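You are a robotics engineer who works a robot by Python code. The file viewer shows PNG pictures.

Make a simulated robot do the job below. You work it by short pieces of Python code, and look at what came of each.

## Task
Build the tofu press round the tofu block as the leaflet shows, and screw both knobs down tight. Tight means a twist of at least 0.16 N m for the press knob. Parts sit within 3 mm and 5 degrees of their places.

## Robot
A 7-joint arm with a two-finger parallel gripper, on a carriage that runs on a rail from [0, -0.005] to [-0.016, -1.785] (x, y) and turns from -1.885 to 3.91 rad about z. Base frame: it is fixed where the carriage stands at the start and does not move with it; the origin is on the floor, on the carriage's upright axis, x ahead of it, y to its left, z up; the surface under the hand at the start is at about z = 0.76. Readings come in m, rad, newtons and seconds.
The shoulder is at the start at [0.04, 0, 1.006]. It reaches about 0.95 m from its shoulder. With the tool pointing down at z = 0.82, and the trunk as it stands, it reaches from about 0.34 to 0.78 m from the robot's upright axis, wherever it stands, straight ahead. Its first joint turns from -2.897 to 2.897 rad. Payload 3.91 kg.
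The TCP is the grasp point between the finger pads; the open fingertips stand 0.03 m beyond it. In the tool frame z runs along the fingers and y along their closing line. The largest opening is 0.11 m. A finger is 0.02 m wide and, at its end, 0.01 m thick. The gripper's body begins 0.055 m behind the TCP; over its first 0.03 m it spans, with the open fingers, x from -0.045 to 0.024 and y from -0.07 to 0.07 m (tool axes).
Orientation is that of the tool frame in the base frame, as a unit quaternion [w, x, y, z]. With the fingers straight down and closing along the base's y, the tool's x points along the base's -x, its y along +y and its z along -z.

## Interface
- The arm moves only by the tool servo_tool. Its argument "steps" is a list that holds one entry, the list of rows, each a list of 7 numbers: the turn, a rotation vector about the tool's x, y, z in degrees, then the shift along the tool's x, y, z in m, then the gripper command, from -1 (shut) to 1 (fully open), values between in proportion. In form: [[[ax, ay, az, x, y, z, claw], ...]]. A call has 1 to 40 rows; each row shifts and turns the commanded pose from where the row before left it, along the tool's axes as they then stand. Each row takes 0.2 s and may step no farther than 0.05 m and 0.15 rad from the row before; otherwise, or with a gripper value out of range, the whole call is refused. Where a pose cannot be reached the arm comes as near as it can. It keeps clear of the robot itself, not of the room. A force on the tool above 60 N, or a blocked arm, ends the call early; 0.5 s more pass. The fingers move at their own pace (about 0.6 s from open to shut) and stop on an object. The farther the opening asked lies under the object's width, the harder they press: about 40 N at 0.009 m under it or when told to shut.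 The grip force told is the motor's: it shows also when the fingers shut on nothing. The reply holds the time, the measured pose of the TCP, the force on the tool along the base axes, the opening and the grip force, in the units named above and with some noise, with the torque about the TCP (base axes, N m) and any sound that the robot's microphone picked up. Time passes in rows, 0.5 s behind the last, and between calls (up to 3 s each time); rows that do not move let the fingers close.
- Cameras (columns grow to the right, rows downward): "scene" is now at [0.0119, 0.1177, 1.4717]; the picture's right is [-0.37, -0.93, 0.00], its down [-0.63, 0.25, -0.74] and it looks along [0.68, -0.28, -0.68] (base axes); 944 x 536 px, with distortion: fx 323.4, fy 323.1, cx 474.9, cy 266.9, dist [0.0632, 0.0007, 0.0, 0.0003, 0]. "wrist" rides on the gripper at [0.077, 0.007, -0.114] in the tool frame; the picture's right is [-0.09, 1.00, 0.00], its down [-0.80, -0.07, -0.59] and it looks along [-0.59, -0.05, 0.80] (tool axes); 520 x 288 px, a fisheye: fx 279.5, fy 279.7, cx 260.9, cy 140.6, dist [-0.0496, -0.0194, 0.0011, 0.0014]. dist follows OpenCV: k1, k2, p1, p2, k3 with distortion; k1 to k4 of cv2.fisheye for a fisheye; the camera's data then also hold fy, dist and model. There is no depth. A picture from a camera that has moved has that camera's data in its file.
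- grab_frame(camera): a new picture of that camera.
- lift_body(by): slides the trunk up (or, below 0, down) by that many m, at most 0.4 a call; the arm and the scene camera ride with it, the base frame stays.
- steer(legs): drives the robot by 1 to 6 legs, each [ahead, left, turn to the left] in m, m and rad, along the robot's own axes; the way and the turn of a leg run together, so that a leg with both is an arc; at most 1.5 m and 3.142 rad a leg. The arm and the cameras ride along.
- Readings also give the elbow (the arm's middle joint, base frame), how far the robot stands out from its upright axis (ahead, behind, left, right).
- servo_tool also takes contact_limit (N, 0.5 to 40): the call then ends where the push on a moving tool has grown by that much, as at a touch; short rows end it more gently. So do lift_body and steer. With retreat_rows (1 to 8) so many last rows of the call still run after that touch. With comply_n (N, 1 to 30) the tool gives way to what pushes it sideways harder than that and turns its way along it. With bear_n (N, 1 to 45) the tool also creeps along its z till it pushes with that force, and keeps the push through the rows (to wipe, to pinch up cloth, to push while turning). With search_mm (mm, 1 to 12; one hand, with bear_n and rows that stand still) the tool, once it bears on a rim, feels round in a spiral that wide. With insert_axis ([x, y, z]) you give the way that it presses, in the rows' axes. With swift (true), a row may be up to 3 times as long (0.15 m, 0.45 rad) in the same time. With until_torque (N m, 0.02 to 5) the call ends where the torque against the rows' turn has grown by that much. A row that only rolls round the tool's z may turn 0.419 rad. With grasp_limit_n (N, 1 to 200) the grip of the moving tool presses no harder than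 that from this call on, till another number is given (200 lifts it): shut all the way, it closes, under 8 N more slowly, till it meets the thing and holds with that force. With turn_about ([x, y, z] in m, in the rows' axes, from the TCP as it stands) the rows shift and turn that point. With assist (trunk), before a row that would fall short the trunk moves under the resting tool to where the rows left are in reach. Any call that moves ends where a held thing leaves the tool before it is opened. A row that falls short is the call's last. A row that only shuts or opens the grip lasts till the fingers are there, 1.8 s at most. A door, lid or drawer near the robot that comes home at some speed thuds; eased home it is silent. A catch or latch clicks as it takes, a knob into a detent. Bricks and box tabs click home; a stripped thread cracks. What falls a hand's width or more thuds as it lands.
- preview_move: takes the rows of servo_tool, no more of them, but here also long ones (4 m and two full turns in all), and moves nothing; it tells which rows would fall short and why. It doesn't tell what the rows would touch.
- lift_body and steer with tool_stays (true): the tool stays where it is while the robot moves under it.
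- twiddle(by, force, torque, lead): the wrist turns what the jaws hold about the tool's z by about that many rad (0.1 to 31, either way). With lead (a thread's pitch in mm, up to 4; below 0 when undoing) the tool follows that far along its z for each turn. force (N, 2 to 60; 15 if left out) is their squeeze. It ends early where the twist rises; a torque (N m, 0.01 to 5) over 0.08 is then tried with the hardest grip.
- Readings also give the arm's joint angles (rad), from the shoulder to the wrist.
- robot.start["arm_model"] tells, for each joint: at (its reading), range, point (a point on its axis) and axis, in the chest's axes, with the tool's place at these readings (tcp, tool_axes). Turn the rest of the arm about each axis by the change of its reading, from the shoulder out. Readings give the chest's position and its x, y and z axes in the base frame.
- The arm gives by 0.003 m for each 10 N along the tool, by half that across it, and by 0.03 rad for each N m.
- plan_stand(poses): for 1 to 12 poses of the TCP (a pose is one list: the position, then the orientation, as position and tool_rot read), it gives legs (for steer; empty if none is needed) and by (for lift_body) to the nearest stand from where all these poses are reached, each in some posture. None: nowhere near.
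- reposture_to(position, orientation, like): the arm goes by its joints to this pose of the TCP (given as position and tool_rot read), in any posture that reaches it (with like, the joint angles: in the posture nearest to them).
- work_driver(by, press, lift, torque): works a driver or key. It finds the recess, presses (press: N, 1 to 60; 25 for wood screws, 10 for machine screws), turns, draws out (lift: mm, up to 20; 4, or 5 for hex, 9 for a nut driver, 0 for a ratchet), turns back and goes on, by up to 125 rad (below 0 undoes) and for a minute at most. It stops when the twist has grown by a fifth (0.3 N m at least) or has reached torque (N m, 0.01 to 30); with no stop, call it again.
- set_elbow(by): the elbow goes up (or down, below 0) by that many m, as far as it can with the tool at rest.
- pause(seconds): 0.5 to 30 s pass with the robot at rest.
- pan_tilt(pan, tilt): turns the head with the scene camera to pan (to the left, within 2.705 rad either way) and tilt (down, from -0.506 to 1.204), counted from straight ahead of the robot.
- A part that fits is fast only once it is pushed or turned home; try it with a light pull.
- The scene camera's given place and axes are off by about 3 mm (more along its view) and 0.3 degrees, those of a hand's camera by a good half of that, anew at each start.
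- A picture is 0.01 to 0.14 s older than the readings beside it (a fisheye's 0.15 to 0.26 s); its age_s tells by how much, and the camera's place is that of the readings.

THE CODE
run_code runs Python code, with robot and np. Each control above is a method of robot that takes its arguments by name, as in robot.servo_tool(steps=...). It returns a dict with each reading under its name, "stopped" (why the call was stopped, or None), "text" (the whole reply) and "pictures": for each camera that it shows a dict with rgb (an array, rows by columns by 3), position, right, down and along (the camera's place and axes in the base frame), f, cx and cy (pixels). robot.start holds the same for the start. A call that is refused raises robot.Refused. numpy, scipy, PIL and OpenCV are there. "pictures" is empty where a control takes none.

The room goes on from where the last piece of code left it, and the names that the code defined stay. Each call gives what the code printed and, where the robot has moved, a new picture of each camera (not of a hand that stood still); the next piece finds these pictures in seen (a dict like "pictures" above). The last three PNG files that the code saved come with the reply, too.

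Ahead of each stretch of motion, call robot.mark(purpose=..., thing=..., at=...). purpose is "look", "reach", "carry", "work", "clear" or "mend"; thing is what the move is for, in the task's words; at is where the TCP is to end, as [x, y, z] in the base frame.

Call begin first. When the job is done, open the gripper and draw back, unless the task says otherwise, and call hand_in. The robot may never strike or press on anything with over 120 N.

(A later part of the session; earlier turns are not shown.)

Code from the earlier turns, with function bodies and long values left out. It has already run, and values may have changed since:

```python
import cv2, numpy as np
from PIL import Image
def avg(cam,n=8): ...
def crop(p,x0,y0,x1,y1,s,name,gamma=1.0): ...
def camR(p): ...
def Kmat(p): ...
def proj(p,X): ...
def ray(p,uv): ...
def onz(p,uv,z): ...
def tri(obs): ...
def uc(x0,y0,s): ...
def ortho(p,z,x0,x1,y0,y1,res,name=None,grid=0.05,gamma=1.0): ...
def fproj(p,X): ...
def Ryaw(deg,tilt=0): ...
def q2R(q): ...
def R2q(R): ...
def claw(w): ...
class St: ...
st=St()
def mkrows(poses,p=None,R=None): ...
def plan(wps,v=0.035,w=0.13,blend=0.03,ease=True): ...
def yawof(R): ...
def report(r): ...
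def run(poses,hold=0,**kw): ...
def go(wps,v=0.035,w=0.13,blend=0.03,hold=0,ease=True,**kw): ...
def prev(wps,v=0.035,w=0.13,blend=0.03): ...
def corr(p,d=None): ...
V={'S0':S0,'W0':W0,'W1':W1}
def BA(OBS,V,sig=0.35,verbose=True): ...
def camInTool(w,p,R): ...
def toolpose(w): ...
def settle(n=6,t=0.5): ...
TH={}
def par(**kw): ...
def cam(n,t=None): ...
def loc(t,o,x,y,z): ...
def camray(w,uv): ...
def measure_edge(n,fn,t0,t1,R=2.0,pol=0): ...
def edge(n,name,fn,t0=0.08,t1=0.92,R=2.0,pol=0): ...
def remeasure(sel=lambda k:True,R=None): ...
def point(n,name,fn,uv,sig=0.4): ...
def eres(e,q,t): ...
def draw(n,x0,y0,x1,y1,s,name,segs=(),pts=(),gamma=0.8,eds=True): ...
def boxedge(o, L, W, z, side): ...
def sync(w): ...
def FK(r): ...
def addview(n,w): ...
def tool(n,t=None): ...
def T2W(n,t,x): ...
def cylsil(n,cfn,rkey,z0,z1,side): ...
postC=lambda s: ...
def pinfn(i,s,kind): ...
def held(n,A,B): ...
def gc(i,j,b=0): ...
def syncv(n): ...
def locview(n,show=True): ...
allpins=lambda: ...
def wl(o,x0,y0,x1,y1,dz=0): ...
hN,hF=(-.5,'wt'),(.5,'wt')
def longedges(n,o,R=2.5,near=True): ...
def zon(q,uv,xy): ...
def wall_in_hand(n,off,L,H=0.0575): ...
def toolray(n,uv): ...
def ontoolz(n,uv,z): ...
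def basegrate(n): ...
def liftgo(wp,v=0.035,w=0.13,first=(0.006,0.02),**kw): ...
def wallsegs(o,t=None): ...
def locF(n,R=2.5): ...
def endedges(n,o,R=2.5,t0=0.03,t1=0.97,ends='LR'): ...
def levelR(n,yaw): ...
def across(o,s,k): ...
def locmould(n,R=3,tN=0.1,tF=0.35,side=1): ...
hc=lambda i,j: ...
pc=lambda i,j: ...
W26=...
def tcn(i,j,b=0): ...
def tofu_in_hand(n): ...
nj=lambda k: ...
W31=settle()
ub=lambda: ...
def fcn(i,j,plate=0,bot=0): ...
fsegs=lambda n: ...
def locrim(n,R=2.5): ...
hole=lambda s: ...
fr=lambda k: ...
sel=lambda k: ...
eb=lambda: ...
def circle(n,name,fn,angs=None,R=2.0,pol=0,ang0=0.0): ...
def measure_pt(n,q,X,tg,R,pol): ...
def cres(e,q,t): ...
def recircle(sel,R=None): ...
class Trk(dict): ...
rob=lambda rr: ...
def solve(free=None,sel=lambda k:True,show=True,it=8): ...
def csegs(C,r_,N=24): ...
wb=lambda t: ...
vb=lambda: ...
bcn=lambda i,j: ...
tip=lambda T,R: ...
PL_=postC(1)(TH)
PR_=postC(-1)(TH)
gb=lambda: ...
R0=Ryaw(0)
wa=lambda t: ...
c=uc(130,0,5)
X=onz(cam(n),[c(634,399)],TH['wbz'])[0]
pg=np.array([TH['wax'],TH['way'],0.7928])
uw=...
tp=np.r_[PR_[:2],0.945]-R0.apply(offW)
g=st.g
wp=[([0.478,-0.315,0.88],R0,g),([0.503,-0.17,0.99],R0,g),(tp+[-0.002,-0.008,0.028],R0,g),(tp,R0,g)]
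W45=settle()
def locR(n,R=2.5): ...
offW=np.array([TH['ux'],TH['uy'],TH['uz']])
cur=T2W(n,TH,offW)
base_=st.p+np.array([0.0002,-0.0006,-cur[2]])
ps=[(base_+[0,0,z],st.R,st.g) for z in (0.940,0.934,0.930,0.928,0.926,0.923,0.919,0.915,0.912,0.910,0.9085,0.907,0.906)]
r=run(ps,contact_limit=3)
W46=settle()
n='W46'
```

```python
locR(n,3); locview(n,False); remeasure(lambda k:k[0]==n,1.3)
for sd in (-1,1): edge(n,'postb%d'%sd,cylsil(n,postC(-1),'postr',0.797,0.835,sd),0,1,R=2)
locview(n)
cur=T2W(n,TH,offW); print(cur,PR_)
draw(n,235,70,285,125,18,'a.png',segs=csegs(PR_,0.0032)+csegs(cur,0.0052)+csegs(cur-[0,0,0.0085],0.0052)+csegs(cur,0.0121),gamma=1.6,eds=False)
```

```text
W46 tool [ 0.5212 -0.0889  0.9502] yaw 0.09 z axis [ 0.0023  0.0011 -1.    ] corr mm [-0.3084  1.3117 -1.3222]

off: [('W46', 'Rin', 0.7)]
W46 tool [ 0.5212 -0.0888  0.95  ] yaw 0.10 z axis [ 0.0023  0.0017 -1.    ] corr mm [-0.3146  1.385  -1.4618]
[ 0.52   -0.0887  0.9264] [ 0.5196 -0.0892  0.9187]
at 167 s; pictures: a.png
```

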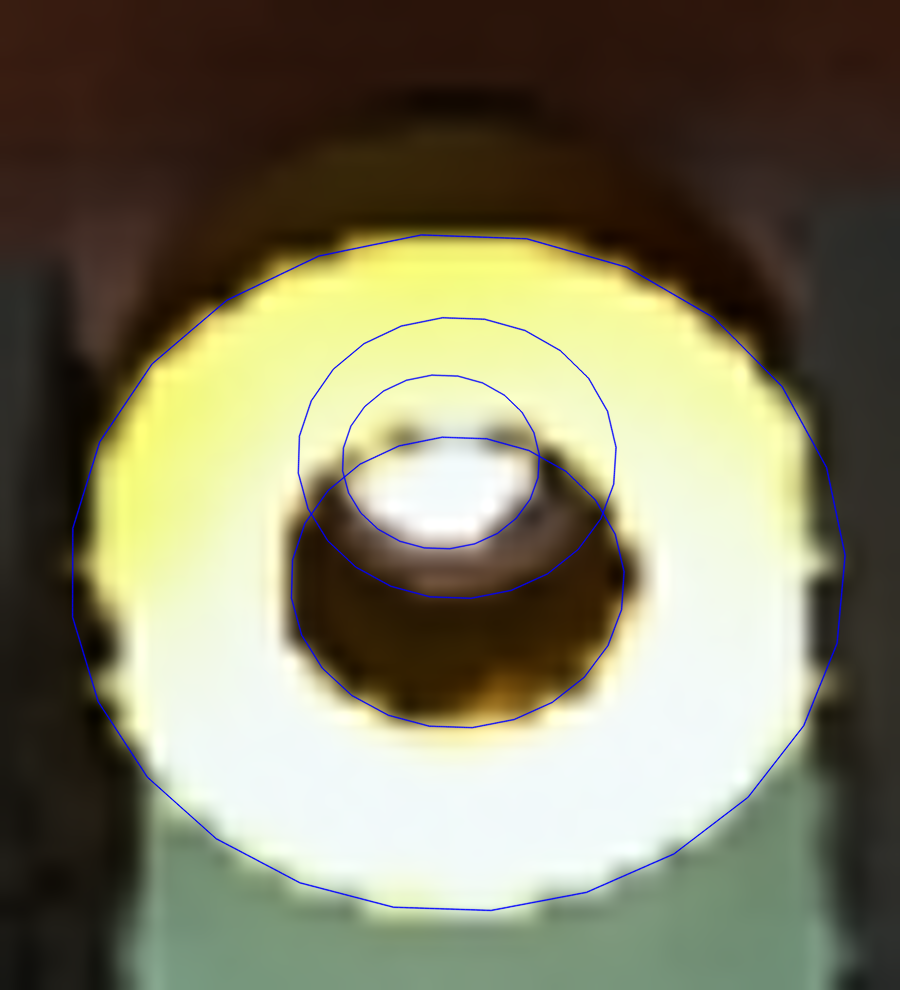

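```python
syncv(n)
base_=st.p+np.array([-0.0005,-0.0005,-cur[2]])
ps=[(base_+[0,0,z],st.R,st.g) for z in (0.9262,0.925,0.9235,0.921,0.918,0.915,0.912,0.910,0.9085,0.907,0.906)]
r=run(ps,contact_limit=4)
W47=settle(); addview('W47',W47); n='W47'
print('washer top',T2W(n,TH,offW))
crop(W47,180,30,340,150,7,'a.png',0.9)
```

```text
t 169.7 pos [0.5194, -0.0903, 0.9304] err mm [-1.3 -1.   0.7] rot err deg [0.02 0.13 0.02] F [0.4, -0.5, 0.9] T [0.02, 0.04, 0.0] w 0.0214 gf 18.5 stopped None
    ['joint angles: [0.143, 0.415, -0.052, 1.855, 0.031, 0.871, -0.211]', "joints allow a turn about the tool's z of: [4.014, -3.665]", 'chest position: [0.0002, -0.0001, 1.0069]', 'stops so far: 1, the hardest at 106 N']
settled [ 0.5199 -0.0889  0.9323] yaw -0.02 err mm [-0.8  0.4  2.6] rot err [ 0.11  0.06 -0.11] F [-0.07, -0.43, 0.67] w 0.0214 gf 19.0
washer top [ 0.5188 -0.0888  0.9086]
at 170 s; pictures: scene, wrist, a.png
```

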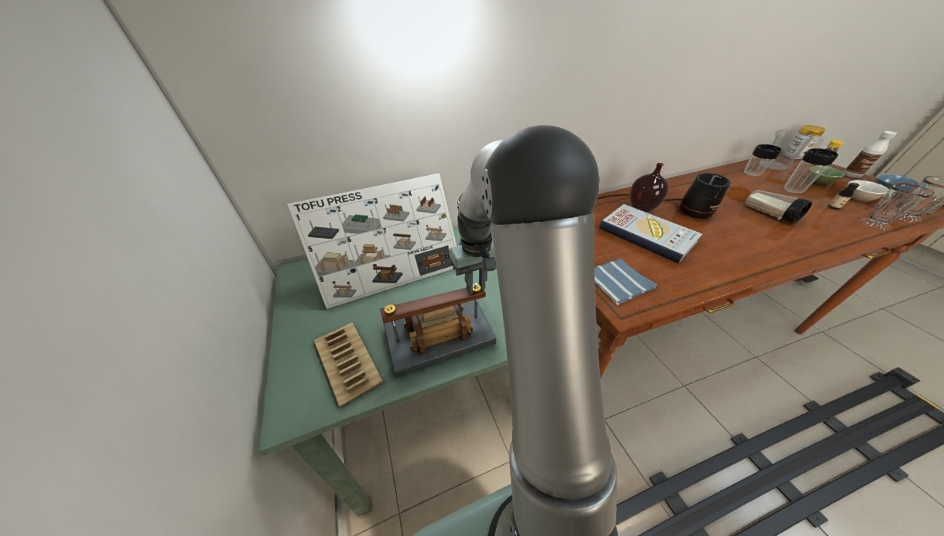

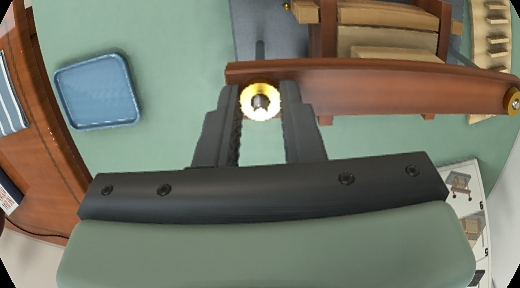

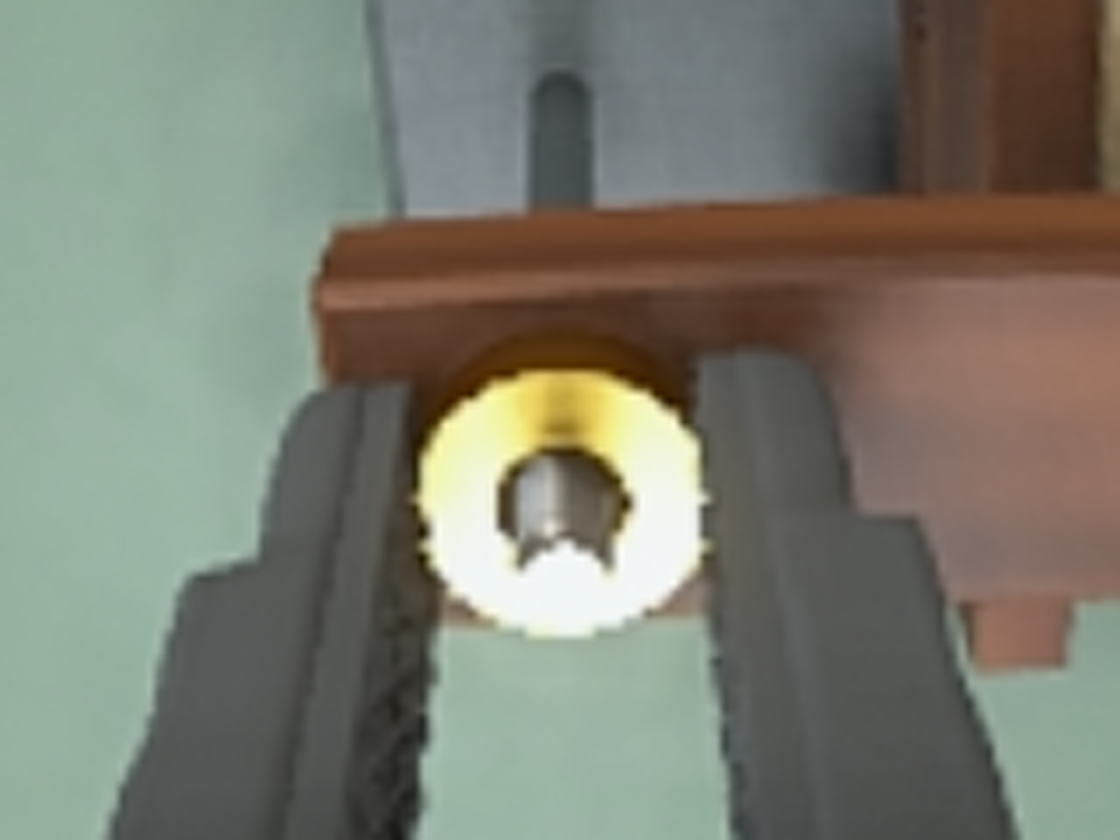

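```python
kR=np.array([TH['krx'],TH['kry']]); kL=np.array([TH['klx'],TH['kly']])
for nm,k in (('R',kR),('L',kL)):
    for tilt in (0,3,6,10,15,18,20,24):
        for yaw in (0,):
            R=Ryaw(yaw,tilt); p=tip(np.r_[k,0.769],R)
            print(nm,tilt,robot.plan_stand(poses=[[float(x) for x in list(p)+R2q(R)]])['text'].replace('\n',' '))
st.p=np.array([0.5203,-0.0893,0.9312]); st.R=R0
for nm,k in (('R',kR),('L',kL)):
    az=np.degrees(np.arctan2(k[1],k[0]-0.04))
    for tilt in (12,15,18,21,24,27):
        R=Ryaw(az,tilt); p=tip(np.r_[k,0.769],R)
        print(nm,az,tilt,robot.preview_move(steps=[mkrows([(st.p+[0,0,0.05],R0,0.),(p+[-0.01,0,0.05],R,0.),(p,R,0.)])])['text'].replace('\n',' '))
```

```text
R 0 legs: None by: None
R 3 legs: None by: None
R 6 legs: [[-0.0021, -0.2336, 0.0]] by: 0.0
R 10 legs: [[-0.0021, -0.2336, 0.0]] by: 0.0
R 15 legs: [[-0.0021, -0.2336, 0.0]] by: 0.0
R 18 legs: [[-0.0021, -0.2336, 0.0]] by: 0.0
R 20 legs: [[-0.0021, -0.2336, 0.0]] by: 0.0
R 24 legs: [[-0.0021, -0.2336, 0.0]] by: 0.0
L 0 legs: None by: None
L 3 legs: None by: None
L 6 legs: None by: None
L 10 legs: None by: None
L 15 legs: None by: None
L 18 legs: None by: None
L 20 legs: None by: None
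L 24 legs: [[-0.0013, -0.15, 0.0]] by: 0.0
R -25.364309902443264 12 every row is in reach
R -25.364309902443264 15 every row is in reach
R -25.364309902443264 18 every row is in reach
R -25.364309902443264 21 every row is in reach
R -25.364309902443264 24 every row is in reach
R -25.364309902443264 27 every row is in reach
L -12.501191740269212 12 would fall short: row 2, 3 (row 2: the arm is stretched; short by 0.019 m and 0.017 rad; no clear posture reaches the last pose from here; it does with the tool turned by [-0.105, -0.506, 0.0] rad about the base axes; with assist the robot looks for a place from which the rows are in reach)
L -12.501191740269212 15 would fall short: row 2, 3 (row 2: the arm is stretched; short by 0.004 m and 0.0 rad; no clear posture reaches the last pose from here; it does with the tool turned by [-0.105, -0.506, 0.0] rad about the base axes; with assist the robot looks for a place from which the rows are in reach)
L -12.501191740269212 18 every row is in reach
L -12.501191740269212 21 every row is in reach
L -12.501191740269212 24 every row is in reach
L -12.501191740269212 27 every row is in reach
at 170 s; pictures: scene, wrist
```

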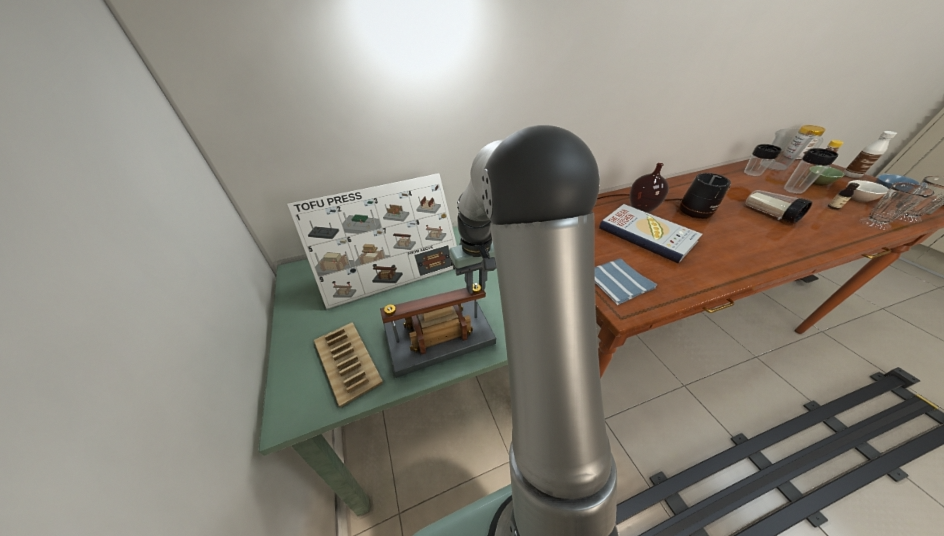

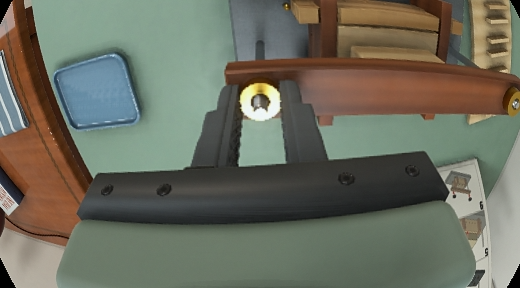

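```python
def ortho_multi(views,C,z,half=0.028,res=0.00014,name='a.png',gamma=0.6):
    ims=[ortho(cam(v),z,C[0]-half,C[0]+half,C[1]-half,C[1]+half,res,None,0.01,gamma)[:400,:400] for v in views]
    Image.fromarray(np.hstack(ims)).save(name)
ortho_multi(['W0','W31','S0'],kR,0.7806,name='a.png'); ortho_multi(['W1','W26','W27','W4'],kL,0.7806,name='b.png')
```

```text
at 170 s; pictures: a.png, b.png
```

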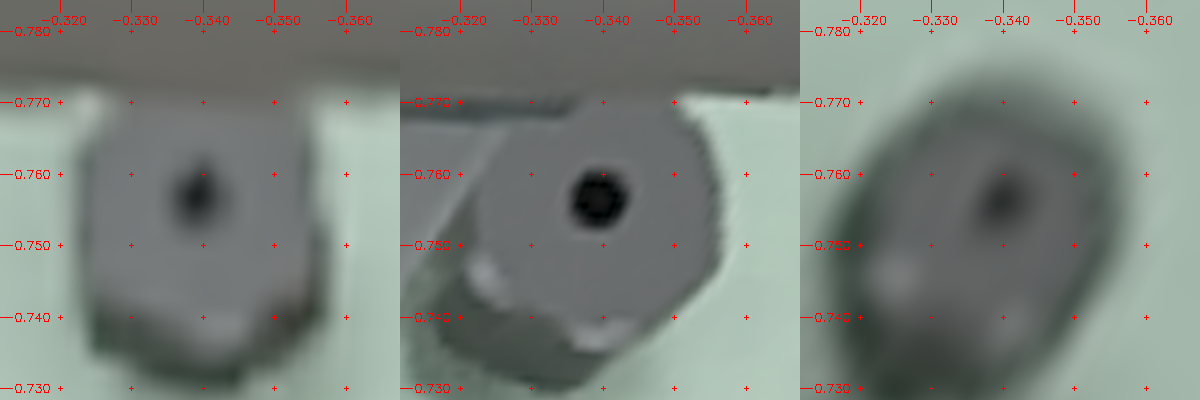

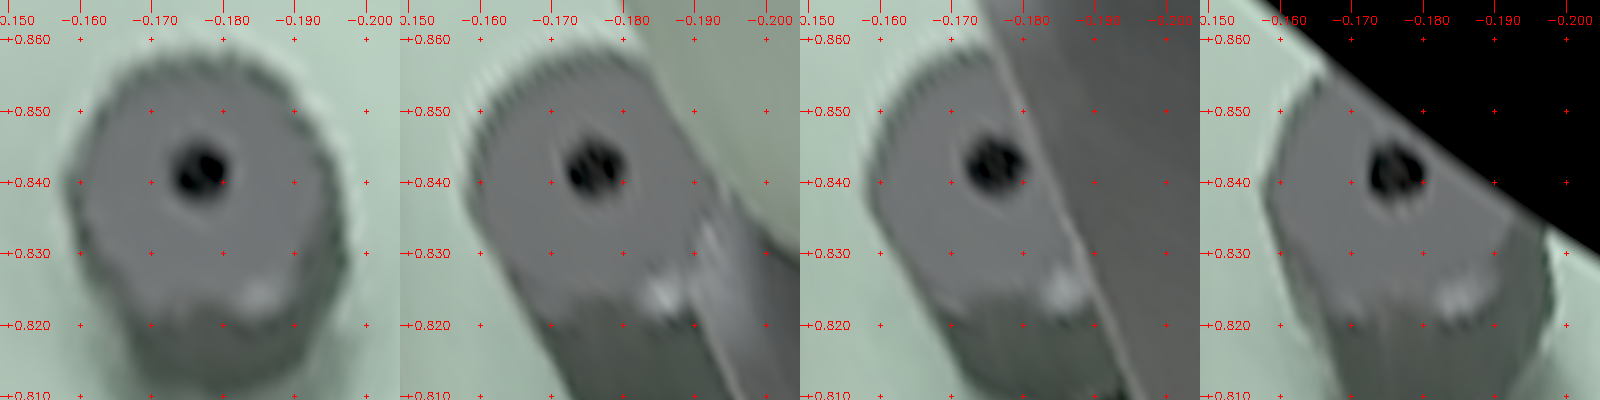

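```python
def ontoolx(n,uv,x):
    o,d=toolray(n,uv); return o+d*((x-o[0])/d[:,0])[:,None]
print('rail corners',ontoolx('W47',[(97,173),(426,151),(78,212),(447,197),(58,262),(476,262)],0.024))
g=claw(0.036)
robot.mark(purpose='clear',thing='washer',at=[0.520,-0.089,0.975])
r=run([(st.p.copy(),R0,g)]+[(st.p+[0,0,d],R0,gg) for d,gg in((0.008,g),(0.025,g),(0.04,claw(0.045)),(0.045,claw(0.052)))])
robot.mark(purpose='reach',thing='press knob',at=[kR[0],kR[1],0.80])
r=robot.steer(legs=[[-0.0023,-0.26,0.0]]); print(r['text'])
st.last=r
W48=settle(); addview('W48',W48); sync(W48); S48=avg('scene',8)
print(S48['position'],S48['along'])
for yaw in (0,):
    R=Ryaw(1); prev([(np.r_[kR,0.87],R,st.g),(np.r_[kR,0.798],R,st.g)])
```

```text
rail corners [[ 0.024  -0.0537 -0.0551]
 [ 0.024   0.0547 -0.0555]
 [ 0.024  -0.0532 -0.0729]
 [ 0.024   0.0525 -0.0752]
 [ 0.024  -0.0529 -0.0919]
 [ 0.024   0.0525 -0.0971]]
t 171.9 pos [0.5198, -0.0874, 0.9764] err mm [-0.5  1.9  0.2] rot err deg [0.23 0.11 0.11] F [0.1, 0.3, -0.1] T [0.02, -0.05, 0.04] w 0.052 gf 0.1 stopped None
    ['joint angles: [0.14, 0.354, -0.054, 1.806, 0.026, 0.981, -0.206]', "joints allow a turn about the tool's z of: [4.014, -3.665]", 'chest position: [0.0003, -0.0001, 1.0069]', 'stops so far: 1, the hardest at 106 N']
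clock: 173.6
position: [0.5179, -0.3514, 0.9754]
tool_rot: [0.001, -0.003, 1.0, 0.003]
contact_force: [0.2, -1.1, 0.2]
ft_torque: [0.06, 0.03, -0.02]
gripper_width: 0.052
grasp_force: 0.0
joint angles: [0.141, 0.356, -0.054, 1.805, 0.028, 0.981, -0.209]
elbow: [0.2033, -0.2891, 1.3477]
trunk travel left (down, up): [-0.452, 0.138]
robot x, y, heading: [-0.0009, -0.2602, -0.001]
stands out: [0.57, 0.209, 0.47, 1.733]
chest position: [-0.0024, -0.264, 1.0058]
chest axes: [[1.0, 0.0039, 0.0002], [-0.0039, 1.0, 0.0007], [-0.0002, -0.0007, 1.0]]
head pan, tilt: [-0.384, 0.742]
stops so far: 1, the hardest at 106 N
settled [ 0.5175 -0.3485  0.9768] yaw 0.37 err mm [  -2.8 -259.2    0.6] rot err [ 0.17 -0.1   0.37] F [-0.09, 0.02, 0.25] w 0.052 gf 0.1
[ 0.0091 -0.1443  1.472 ] [ 0.685  -0.2739 -0.6751]
every row is in reach
at 174 s; pictures: scene, wrist
```

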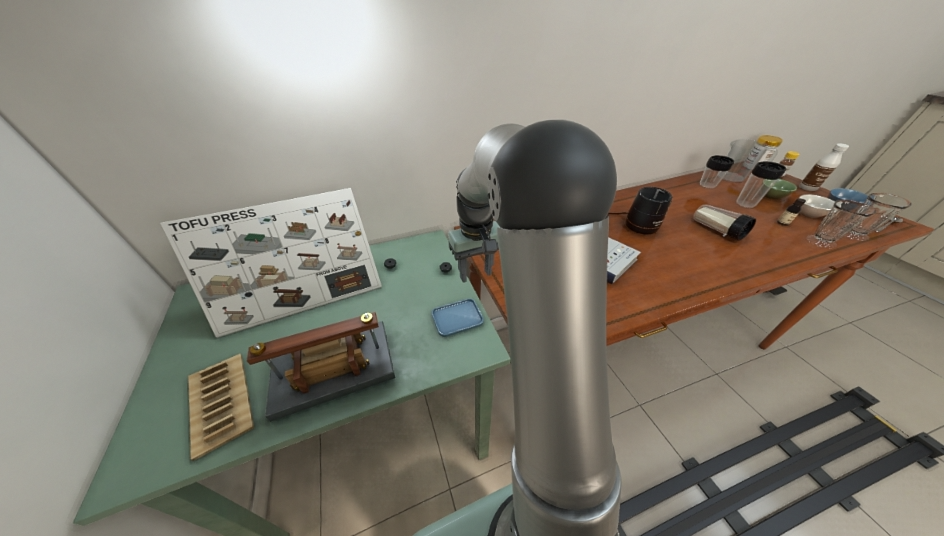

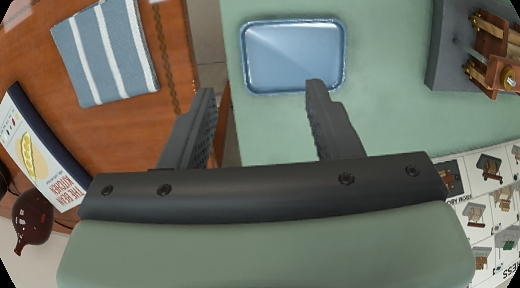

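```python
import inspect
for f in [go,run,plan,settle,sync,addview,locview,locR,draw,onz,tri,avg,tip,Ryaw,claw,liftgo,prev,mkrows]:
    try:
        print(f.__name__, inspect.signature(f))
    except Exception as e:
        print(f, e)
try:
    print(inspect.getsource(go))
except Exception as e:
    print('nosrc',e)
print(st.p, st.g, yawof(st.R))
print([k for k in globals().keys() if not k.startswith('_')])
```

```text
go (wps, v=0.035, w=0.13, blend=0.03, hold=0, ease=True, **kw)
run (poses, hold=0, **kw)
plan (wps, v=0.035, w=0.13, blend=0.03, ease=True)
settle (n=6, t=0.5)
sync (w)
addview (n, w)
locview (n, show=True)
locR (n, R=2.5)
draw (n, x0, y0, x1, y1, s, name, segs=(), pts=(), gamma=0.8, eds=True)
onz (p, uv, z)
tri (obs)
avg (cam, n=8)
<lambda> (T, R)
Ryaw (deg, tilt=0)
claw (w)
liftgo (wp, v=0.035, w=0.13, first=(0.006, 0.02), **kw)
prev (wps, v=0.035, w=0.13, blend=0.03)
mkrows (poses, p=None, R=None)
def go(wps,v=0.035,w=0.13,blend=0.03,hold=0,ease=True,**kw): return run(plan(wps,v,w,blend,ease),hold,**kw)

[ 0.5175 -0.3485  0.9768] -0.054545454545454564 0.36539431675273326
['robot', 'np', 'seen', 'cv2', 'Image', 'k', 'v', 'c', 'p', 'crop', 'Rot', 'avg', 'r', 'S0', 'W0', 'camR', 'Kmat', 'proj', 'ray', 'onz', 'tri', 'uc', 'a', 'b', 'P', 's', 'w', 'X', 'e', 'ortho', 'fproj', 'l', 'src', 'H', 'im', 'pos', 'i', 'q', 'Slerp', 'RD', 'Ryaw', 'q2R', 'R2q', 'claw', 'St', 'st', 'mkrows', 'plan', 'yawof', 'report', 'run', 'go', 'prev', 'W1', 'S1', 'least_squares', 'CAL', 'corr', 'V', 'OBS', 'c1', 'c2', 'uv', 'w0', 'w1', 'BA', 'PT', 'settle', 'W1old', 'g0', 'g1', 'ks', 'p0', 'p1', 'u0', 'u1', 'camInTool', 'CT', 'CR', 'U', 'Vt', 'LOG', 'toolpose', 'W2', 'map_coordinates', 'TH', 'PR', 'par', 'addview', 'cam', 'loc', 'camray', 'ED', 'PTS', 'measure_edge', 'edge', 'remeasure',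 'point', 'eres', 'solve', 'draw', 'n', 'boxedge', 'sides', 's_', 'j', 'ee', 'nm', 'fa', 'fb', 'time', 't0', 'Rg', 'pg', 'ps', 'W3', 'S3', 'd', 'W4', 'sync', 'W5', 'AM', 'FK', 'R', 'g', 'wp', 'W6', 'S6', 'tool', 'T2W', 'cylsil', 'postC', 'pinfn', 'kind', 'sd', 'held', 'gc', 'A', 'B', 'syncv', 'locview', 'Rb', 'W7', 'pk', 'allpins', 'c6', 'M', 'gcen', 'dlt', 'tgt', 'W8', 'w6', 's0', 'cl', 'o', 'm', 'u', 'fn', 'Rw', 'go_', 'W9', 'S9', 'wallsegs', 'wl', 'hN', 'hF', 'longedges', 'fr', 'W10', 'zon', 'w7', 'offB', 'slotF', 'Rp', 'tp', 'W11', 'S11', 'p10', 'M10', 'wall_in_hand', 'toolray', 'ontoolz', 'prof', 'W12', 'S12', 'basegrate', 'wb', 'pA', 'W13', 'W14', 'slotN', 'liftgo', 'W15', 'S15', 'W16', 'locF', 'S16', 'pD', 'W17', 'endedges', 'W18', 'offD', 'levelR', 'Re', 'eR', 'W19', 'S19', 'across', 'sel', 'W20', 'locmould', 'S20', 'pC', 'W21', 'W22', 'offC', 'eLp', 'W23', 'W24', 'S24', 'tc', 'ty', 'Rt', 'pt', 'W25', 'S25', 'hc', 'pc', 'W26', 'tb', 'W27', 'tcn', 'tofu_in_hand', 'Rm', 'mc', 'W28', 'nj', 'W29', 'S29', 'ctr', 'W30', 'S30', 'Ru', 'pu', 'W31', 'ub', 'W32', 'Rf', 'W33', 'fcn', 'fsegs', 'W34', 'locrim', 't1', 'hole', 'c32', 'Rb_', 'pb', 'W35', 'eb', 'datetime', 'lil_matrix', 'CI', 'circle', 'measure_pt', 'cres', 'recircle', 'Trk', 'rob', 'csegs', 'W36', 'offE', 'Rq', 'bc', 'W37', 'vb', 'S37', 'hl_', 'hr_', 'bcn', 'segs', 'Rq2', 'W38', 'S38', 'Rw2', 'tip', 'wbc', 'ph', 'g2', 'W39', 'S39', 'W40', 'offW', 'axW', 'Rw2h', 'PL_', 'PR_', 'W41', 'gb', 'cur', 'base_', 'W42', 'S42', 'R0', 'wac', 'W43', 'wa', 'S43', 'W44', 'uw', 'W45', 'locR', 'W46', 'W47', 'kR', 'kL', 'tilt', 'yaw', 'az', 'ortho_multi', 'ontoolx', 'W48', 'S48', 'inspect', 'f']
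at 174 s; pictures: none, as the robot has not moved
```

```python
wv=avg('wrist',8); sv=avg('scene',8)
print(wv.keys())
Image.fromarray(np.uint8(np.clip(wv['rgb'],0,255))).resize((1560,864),Image.LANCZOS).save('w.png')
Image.fromarray(np.uint8(np.clip(sv['rgb'],0,255))).resize((1888,1072),Image.LANCZOS).save('s.png')
print(wv['position'], W48['position'])
print(list(V.keys()))
print(TH)
```

```text
': np.float64(-0.03749832832537718), 'Ra': np.float64(1.567018654928582), 'Rz': np.float64(0.8511209733485438), 'W24_0': np.float64(-0.0012570421733228293), 'W24_1': np.float64(9.140324326205402e-05), 'W24_2': np.float64(-0.0007479795550197063), 'W24_3': np.float64(-2.560798971861651e-06), 'W24_4': np.float64(0.0007713261096211444), 'W24_5': np.float64(-3.492198045503054e-05), 'Lx': np.float64(0.5191099112796516), 'Ly': np.float64(0.06900435253534566), 'La': np.float64(1.5620500155274188), 'Lz': np.float64(0.8502440422250318), 'W25_0': np.float64(-9.463458181885706e-06), 'W25_1': np.float64(0.00048462947804861674), 'W25_2': np.float64(0.0004721885945228113), 'W25_3': np.float64(0.00012274274771242435), 'W25_4': np.float64(0.0003799733795634976), 'W25_5': np.float64(-0.0002222898873175167), 'Tx': np.float64(0.6492552791612799), 'Ty': np.float64(-0.32121109470205406), 'Ta': np.float64(-0.35339410329969917), 'TL': np.float64(0.05492468362259606), 'TW': np.float64(0.0865368374324332), 'Tz': np.float64(0.7991798019257585), 'Ux': np.float64(0.6814992436066032), 'Uy': np.float64(-0.22085524579082183), 'Ua': np.float64(0.003047707856116296), 'UL': np.float64(0.07085326268758786), 'UW': np.float64(0.0286697967295892), 'Uz': np.float64(0.8007978787924594), 'PL': np.float64(0.08926133896923456), 'PW': np.float64(0.05804141524125546), 'Pz': np.float64(0.771719382285304), 'W5_0': np.float64(0.0008415671869598388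), 'W5_1': np.float64(-0.00013714867258264284), 'W5_2': np.float64(0.0004284205507548903), 'W5_3': np.float64(3.50206519964466e-05), 'W5_4': np.float64(-0.0001987207370054026), 'W5_5': np.float64(-0.0001476926985653905), 'W26_0': np.float64(0.0005074972562125007), 'W26_1': np.float64(0.0008103750021466375), 'W26_2': np.float64(-0.00019418007630101633), 'W26_3': np.float64(0.00032705814507530395), 'W26_4': np.float64(-0.00023350151278417767), 'W26_5': np.float64(-0.0004137242833014125), 'W27_0': np.float64(-0.00021061557059570194), 'W27_1': np.float64(-0.0005720080568239161), 'W27_2': np.float64(0.00028852060593762767), 'W27_3': np.float64(-9.349712466307973e-05), 'W27_4': np.float64(4.3033373450082523e-05), 'W27_5': np.float64(0.00021735504347572974), 'jx': np.float64(-0.00010632385655251), 'jy': np.float64(-8.241411655118124e-05), 'ja': np.float64(0.0017420099911060769), 'jz': np.float64(0.0208089092004014), 'W28_0': np.float64(-0.0007043371402827149), 'W28_1': np.float64(0.0013901081348543765), 'W28_2': np.float64(-0.00014191607342892108), 'W28_3': np.float64(0.00027288370515621936), 'W28_4': np.float64(-6.168776006923785e-05), 'W28_5': np.float64(0.00047919267405379144), 'W29_0': np.float64(-0.00042759677272387624), 'W29_1': np.float64(-0.0002906651539017561), 'W29_2': np.float64(6.407932182583572e-05), 'W29_3': np.float64(-0.00025303226137190105), 'W29_4': np.float64(-0.0003912273626384475), 'W29_5': np.float64(0.0009085324184648874), 'W30_0': np.float64(-0.000328180512276927), 'W30_1': np.float64(0.0008154946926625368), 'W30_2': np.float64(0.0012638983175535558), 'W30_3': np.float64(2.7369166178405917e-05), 'W30_4': np.float64(-0.0007244762494249731), 'W30_5': np.float64(0.0012582142557765873), 'Qx': np.float64(0.5207843728980247), 'Qy': np.float64(0.01589699665913454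), 'Qa': np.float64(-0.014764369139935755), 'Qz': np.float64(0.8396929844342527), 'W31_0': np.float64(0.0003188193171205288), 'W31_1': np.float64(-0.0007906363677335174), 'W31_2': np.float64(0.00041880656339557447), 'W31_3': np.float64(-0.0006744877450396617), 'W31_4': np.float64(0.00024572400838438255), 'W31_5': np.float64(-0.0001337704694669583), 'W32_0': np.float64(0.000615247815554065), 'W32_1': np.float64(-1.1205903893392753e-06), 'W32_2': np.float64(-0.0012502192055906412), 'W32_3': np.float64(-2.869994504637573e-06), 'W32_4': np.float64(-0.0005959167537555206), 'W32_5': np.float64(-3.835918749458151e-05), 'W33_0': np.float64(0.0005429518222075369), 'W33_1': np.float64(1.869630426678721e-05), 'W33_2': np.float64(0.0002255313724343297), 'W33_3': np.float64(-6.990215315308488e-05), 'W33_4': np.float64(0.00010324594281777504), 'W33_5': np.float64(-4.734612133396773e-05), 'kx': np.float64(0.00136278707855015), 'ky': np.float64(-0.00018147080419891293), 'ka': np.float64(0.0011272677158715553), 'kz': np.float64(0.014733005290883665), 'W34_0': np.float64(0.00022064370485086574), 'W34_1': np.float64(-0.0009598286203762261), 'W34_2': np.float64(-3.679987419262858e-05), 'W34_3': np.float64(-0.00042939021571233724), 'W34_4': np.float64(-0.00045713224323353164), 'W34_5': np.float64(0.0007639634136623331), 'Ex': np.float64(0.6801937238274257), 'Ey': np.float64(0.014283329554008595), 'Ea': np.float64(-0.012379484267203922), 'EL': np.float64(0.032815232177131684), 'EW': np.float64(0.24781519402362903), 'Ez': np.float64(0.7769567846861987), 'hD': np.float64(0.10462469245204557), 'W35_0': np.float64(-0.00027274689833306606), 'W35_1': np.float64(-0.0011949111159806096), 'W35_2': np.float64(-4.9640704904136044e-05), 'W35_3': np.float64(-0.0007106132065089688), 'W35_4': np.float64(0.0002093393125919917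), 'W35_5': np.float64(-7.218586513589278e-05), 'wR': np.float64(0.012082331347140759), 'W36_0': np.float64(-0.0007592468440292901), 'W36_1': np.float64(0.0005023440714132865), 'W36_2': np.float64(0.0002370824151102567), 'W36_3': np.float64(0.0003383191461757013), 'W36_4': np.float64(0.0002474639653261475), 'W36_5': np.float64(-8.091537493970205e-05), 'W37_0': np.float64(0.0005126264852883391), 'W37_1': np.float64(-0.0008691347209452152), 'W37_2': np.float64(0.0010840667033582803), 'W37_3': np.float64(-0.00042748695945253444), 'W37_4': np.float64(-0.0005445642930626077), 'W37_5': np.float64(0.00023958423676687782), 'Vx': 0.5212, 'Vy': 0.0142, 'Va': 1.5577963267948967, 'Vz': 0.8826, 'ex': 0.0001, 'ey': np.float64(7.063650553385725e-06), 'ea': np.float64(-0.00013761472665888182), 'eW': np.float64(0.03364058081334418), 'W38_0': 0.0, 'W38_1': 0.0, 'W38_2': 0.0, 'W38_3': 0.0, 'W38_4': 0.0, 'W38_5': 0.0, 'W39_0': np.float64(-0.0002189774133399058), 'W39_1': np.float64(-0.00021308925839119046), 'W39_2': np.float64(-9.473725531363126e-05), 'W39_3': np.float64(-9.713032947158715e-05), 'W39_4': np.float64(8.342216594100993e-05), 'W39_5': np.float64(1.640016172016888e-05), 'W40_0': np.float64(7.938034515470717e-05), 'W40_1': np.float64(0.00047164491242643276), 'W40_2': np.float64(-0.00045595328199644127), 'W40_3': np.float64(0.00018547702630810833), 'W40_4': np.float64(-3.3773204600193006e-05), 'W40_5': np.float64(-8.797623899682516e-06), 'W41_0': np.float64(2.7788354737818593e-05), 'W41_1': np.float64(-0.00013639753689088062), 'W41_2': np.float64(-0.00041370436440375905), 'W41_3': np.float64(-4.077836976491793e-05), 'W41_4': np.float64(0.00027524177430540003), 'W41_5': np.float64(0.00022761440495075702), 'Gx': np.float64(0.5212951327967026), 'Gy': np.float64(0.015678990632905766),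 'Ga': np.float64(-0.004787147858940084), 'Gz': np.float64(0.8998615710342508), 'W42_0': 0.0, 'W42_1': 0.0, 'W42_2': 0.0, 'W42_3': 0.0, 'W42_4': 0.0, 'W42_5': 0.0, 'W43_0': 0.0, 'W43_1': 0.0, 'W43_2': 0.0, 'W43_3': 0.0, 'W43_4': 0.0, 'W43_5': 0.0, 'W44_0': 0.0, 'W44_1': 0.0, 'W44_2': 0.0, 'W44_3': 0.0, 'W44_4': 0.0, 'W44_5': 0.0, 'ux': np.float64(0.0012159372167824343), 'uy': np.float64(6.777829723487726e-05), 'uz': np.float64(0.023684886912588084), 'W45_0': np.float64(0.000369381869914167), 'W45_1': np.float64(-0.00030579445371098346), 'W45_2': np.float64(0.0016416725309118339), 'W45_3': np.float64(0.00011583939715180897), 'W45_4': np.float64(-9.86068223441718e-05), 'W45_5': np.float64(-0.0003516842435326183), 'W46_0': np.float64(0.0012489481021427302), 'W46_1': np.float64(-0.0011604069019561828), 'W46_2': np.float64(0.00091893943284282), 'W46_3': np.float64(-0.0004359524149262526), 'W46_4': np.float64(-0.0007180551637973894), 'W46_5': np.float64(-0.0004565703275337499), 'W47_0': 0.0, 'W47_1': 0.0, 'W47_2': 0.0, 'W47_3': 0.0, 'W47_4': 0.0, 'W47_5': 0.0, 'W48_0': 0.0, 'W48_1': 0.0, 'W48_2': 0.0, 'W48_3': 0.0, 'W48_4': 0.0, 'W48_5': 0.0}
at 174 s; pictures: w.png, s.png
```

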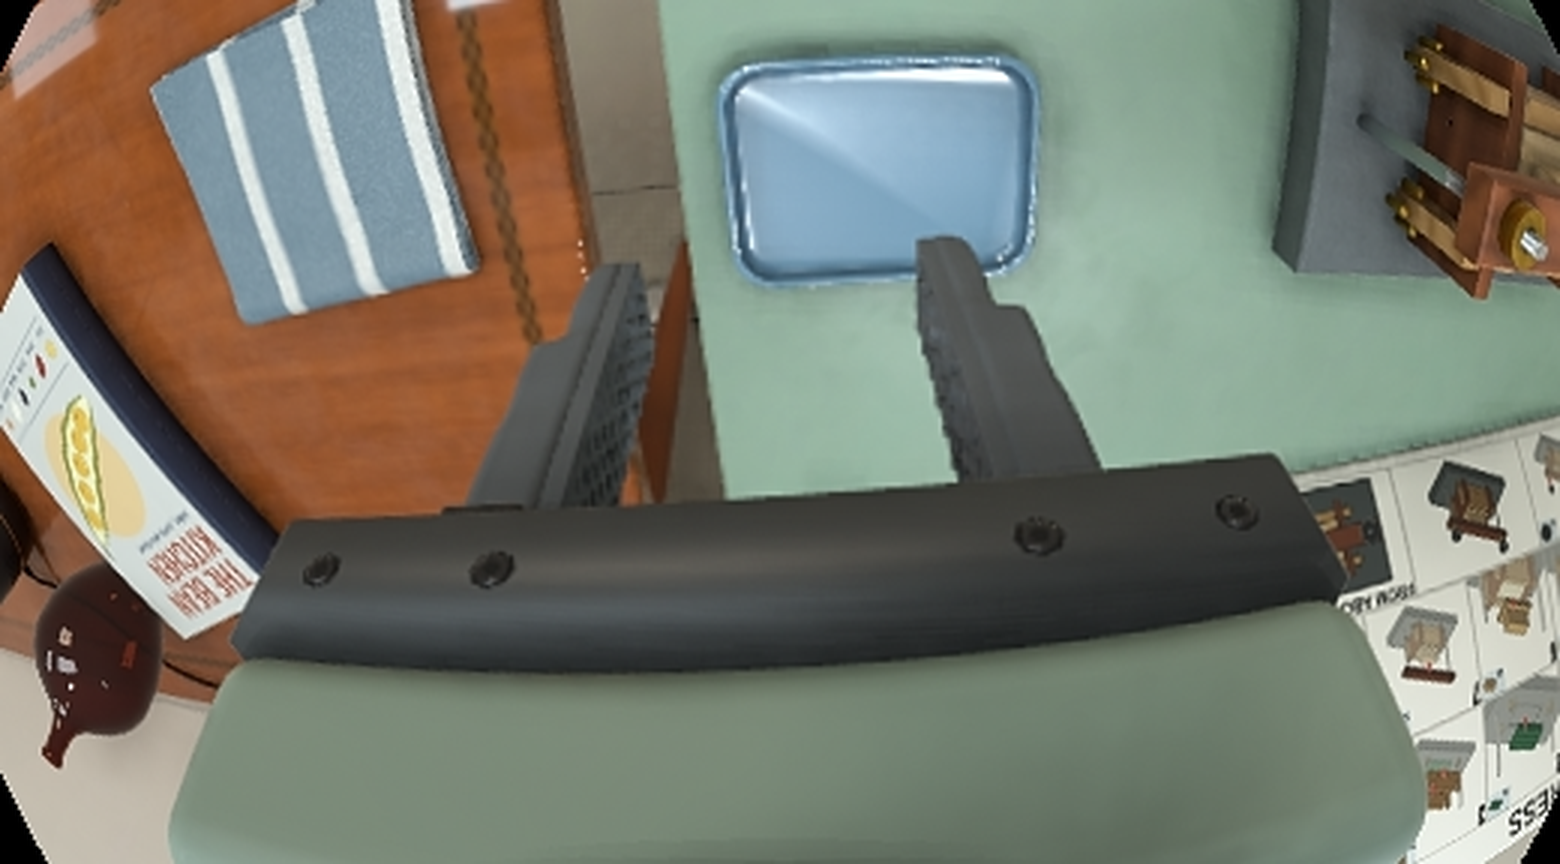

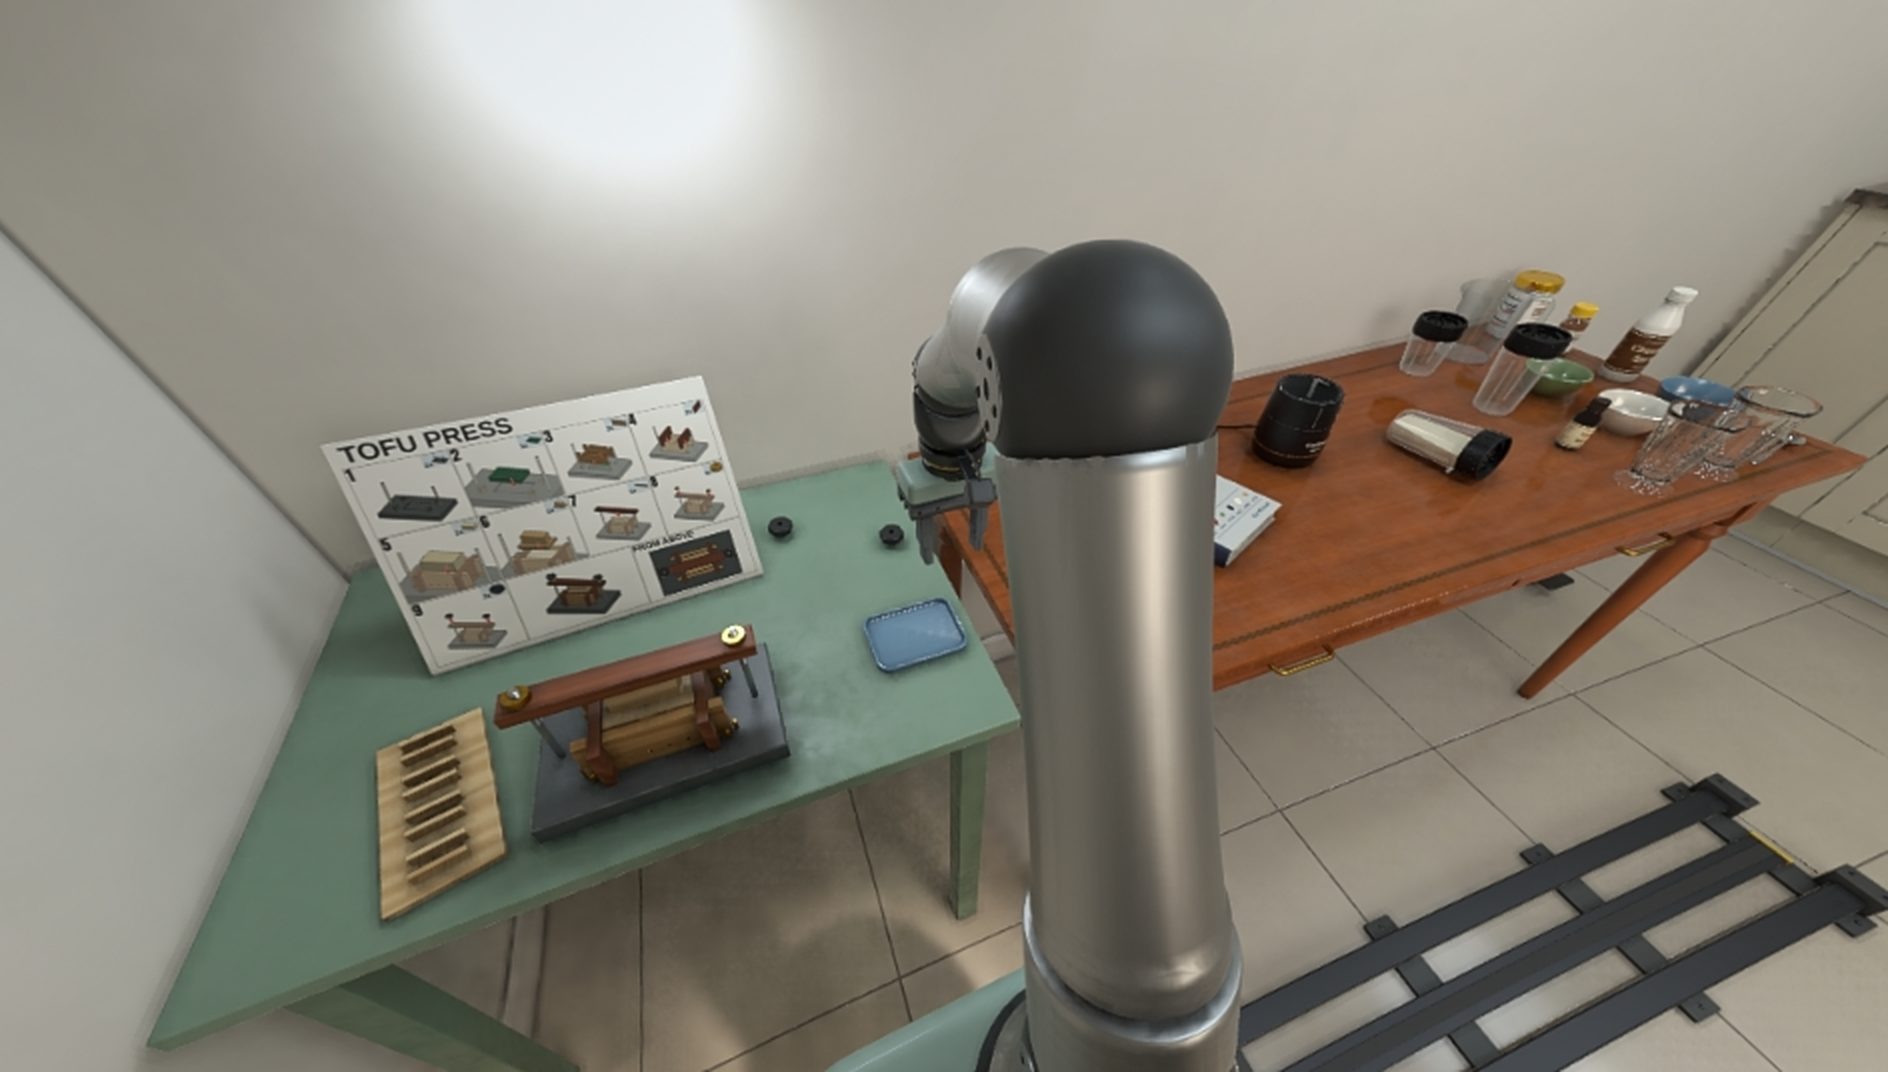

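```python
addview('S48',sv)
def showp(n,P):
    return np.round(proj(cam(n),np.array(P)),1)
for nm,P in [('PL',PL_),('PR',PR_),('kR',[0.7563,-0.3396,0.7806]),('kL',[0.8414,-0.1763,0.7806])]:
    print(nm, showp('S48',P))
segs=list(csegs(np.array([0.7563,-0.3396,0.7806]),0.018))+list(csegs(np.array([0.8414,-0.1763,0.7806]),0.018))
draw('S48',370,245,470,290,14,'a.png',segs=segs,eds=False)
segs=list(csegs(np.array([PL_[0],PL_[1],0.9085]),0.012))+list(csegs(np.array([PR_[0],PR_[1],0.9085]),0.012))
draw('S48',235,300,400,425,9,'b.png',segs=segs,pts=[PL_,PR_],eds=False)
```

```text
PL [[254.9 345.2]]
PR [[365.4 314.4]]
kR [[445.1 265.6]]
kL [[388.9 261.7]]
at 174 s; pictures: a.png, b.png
```

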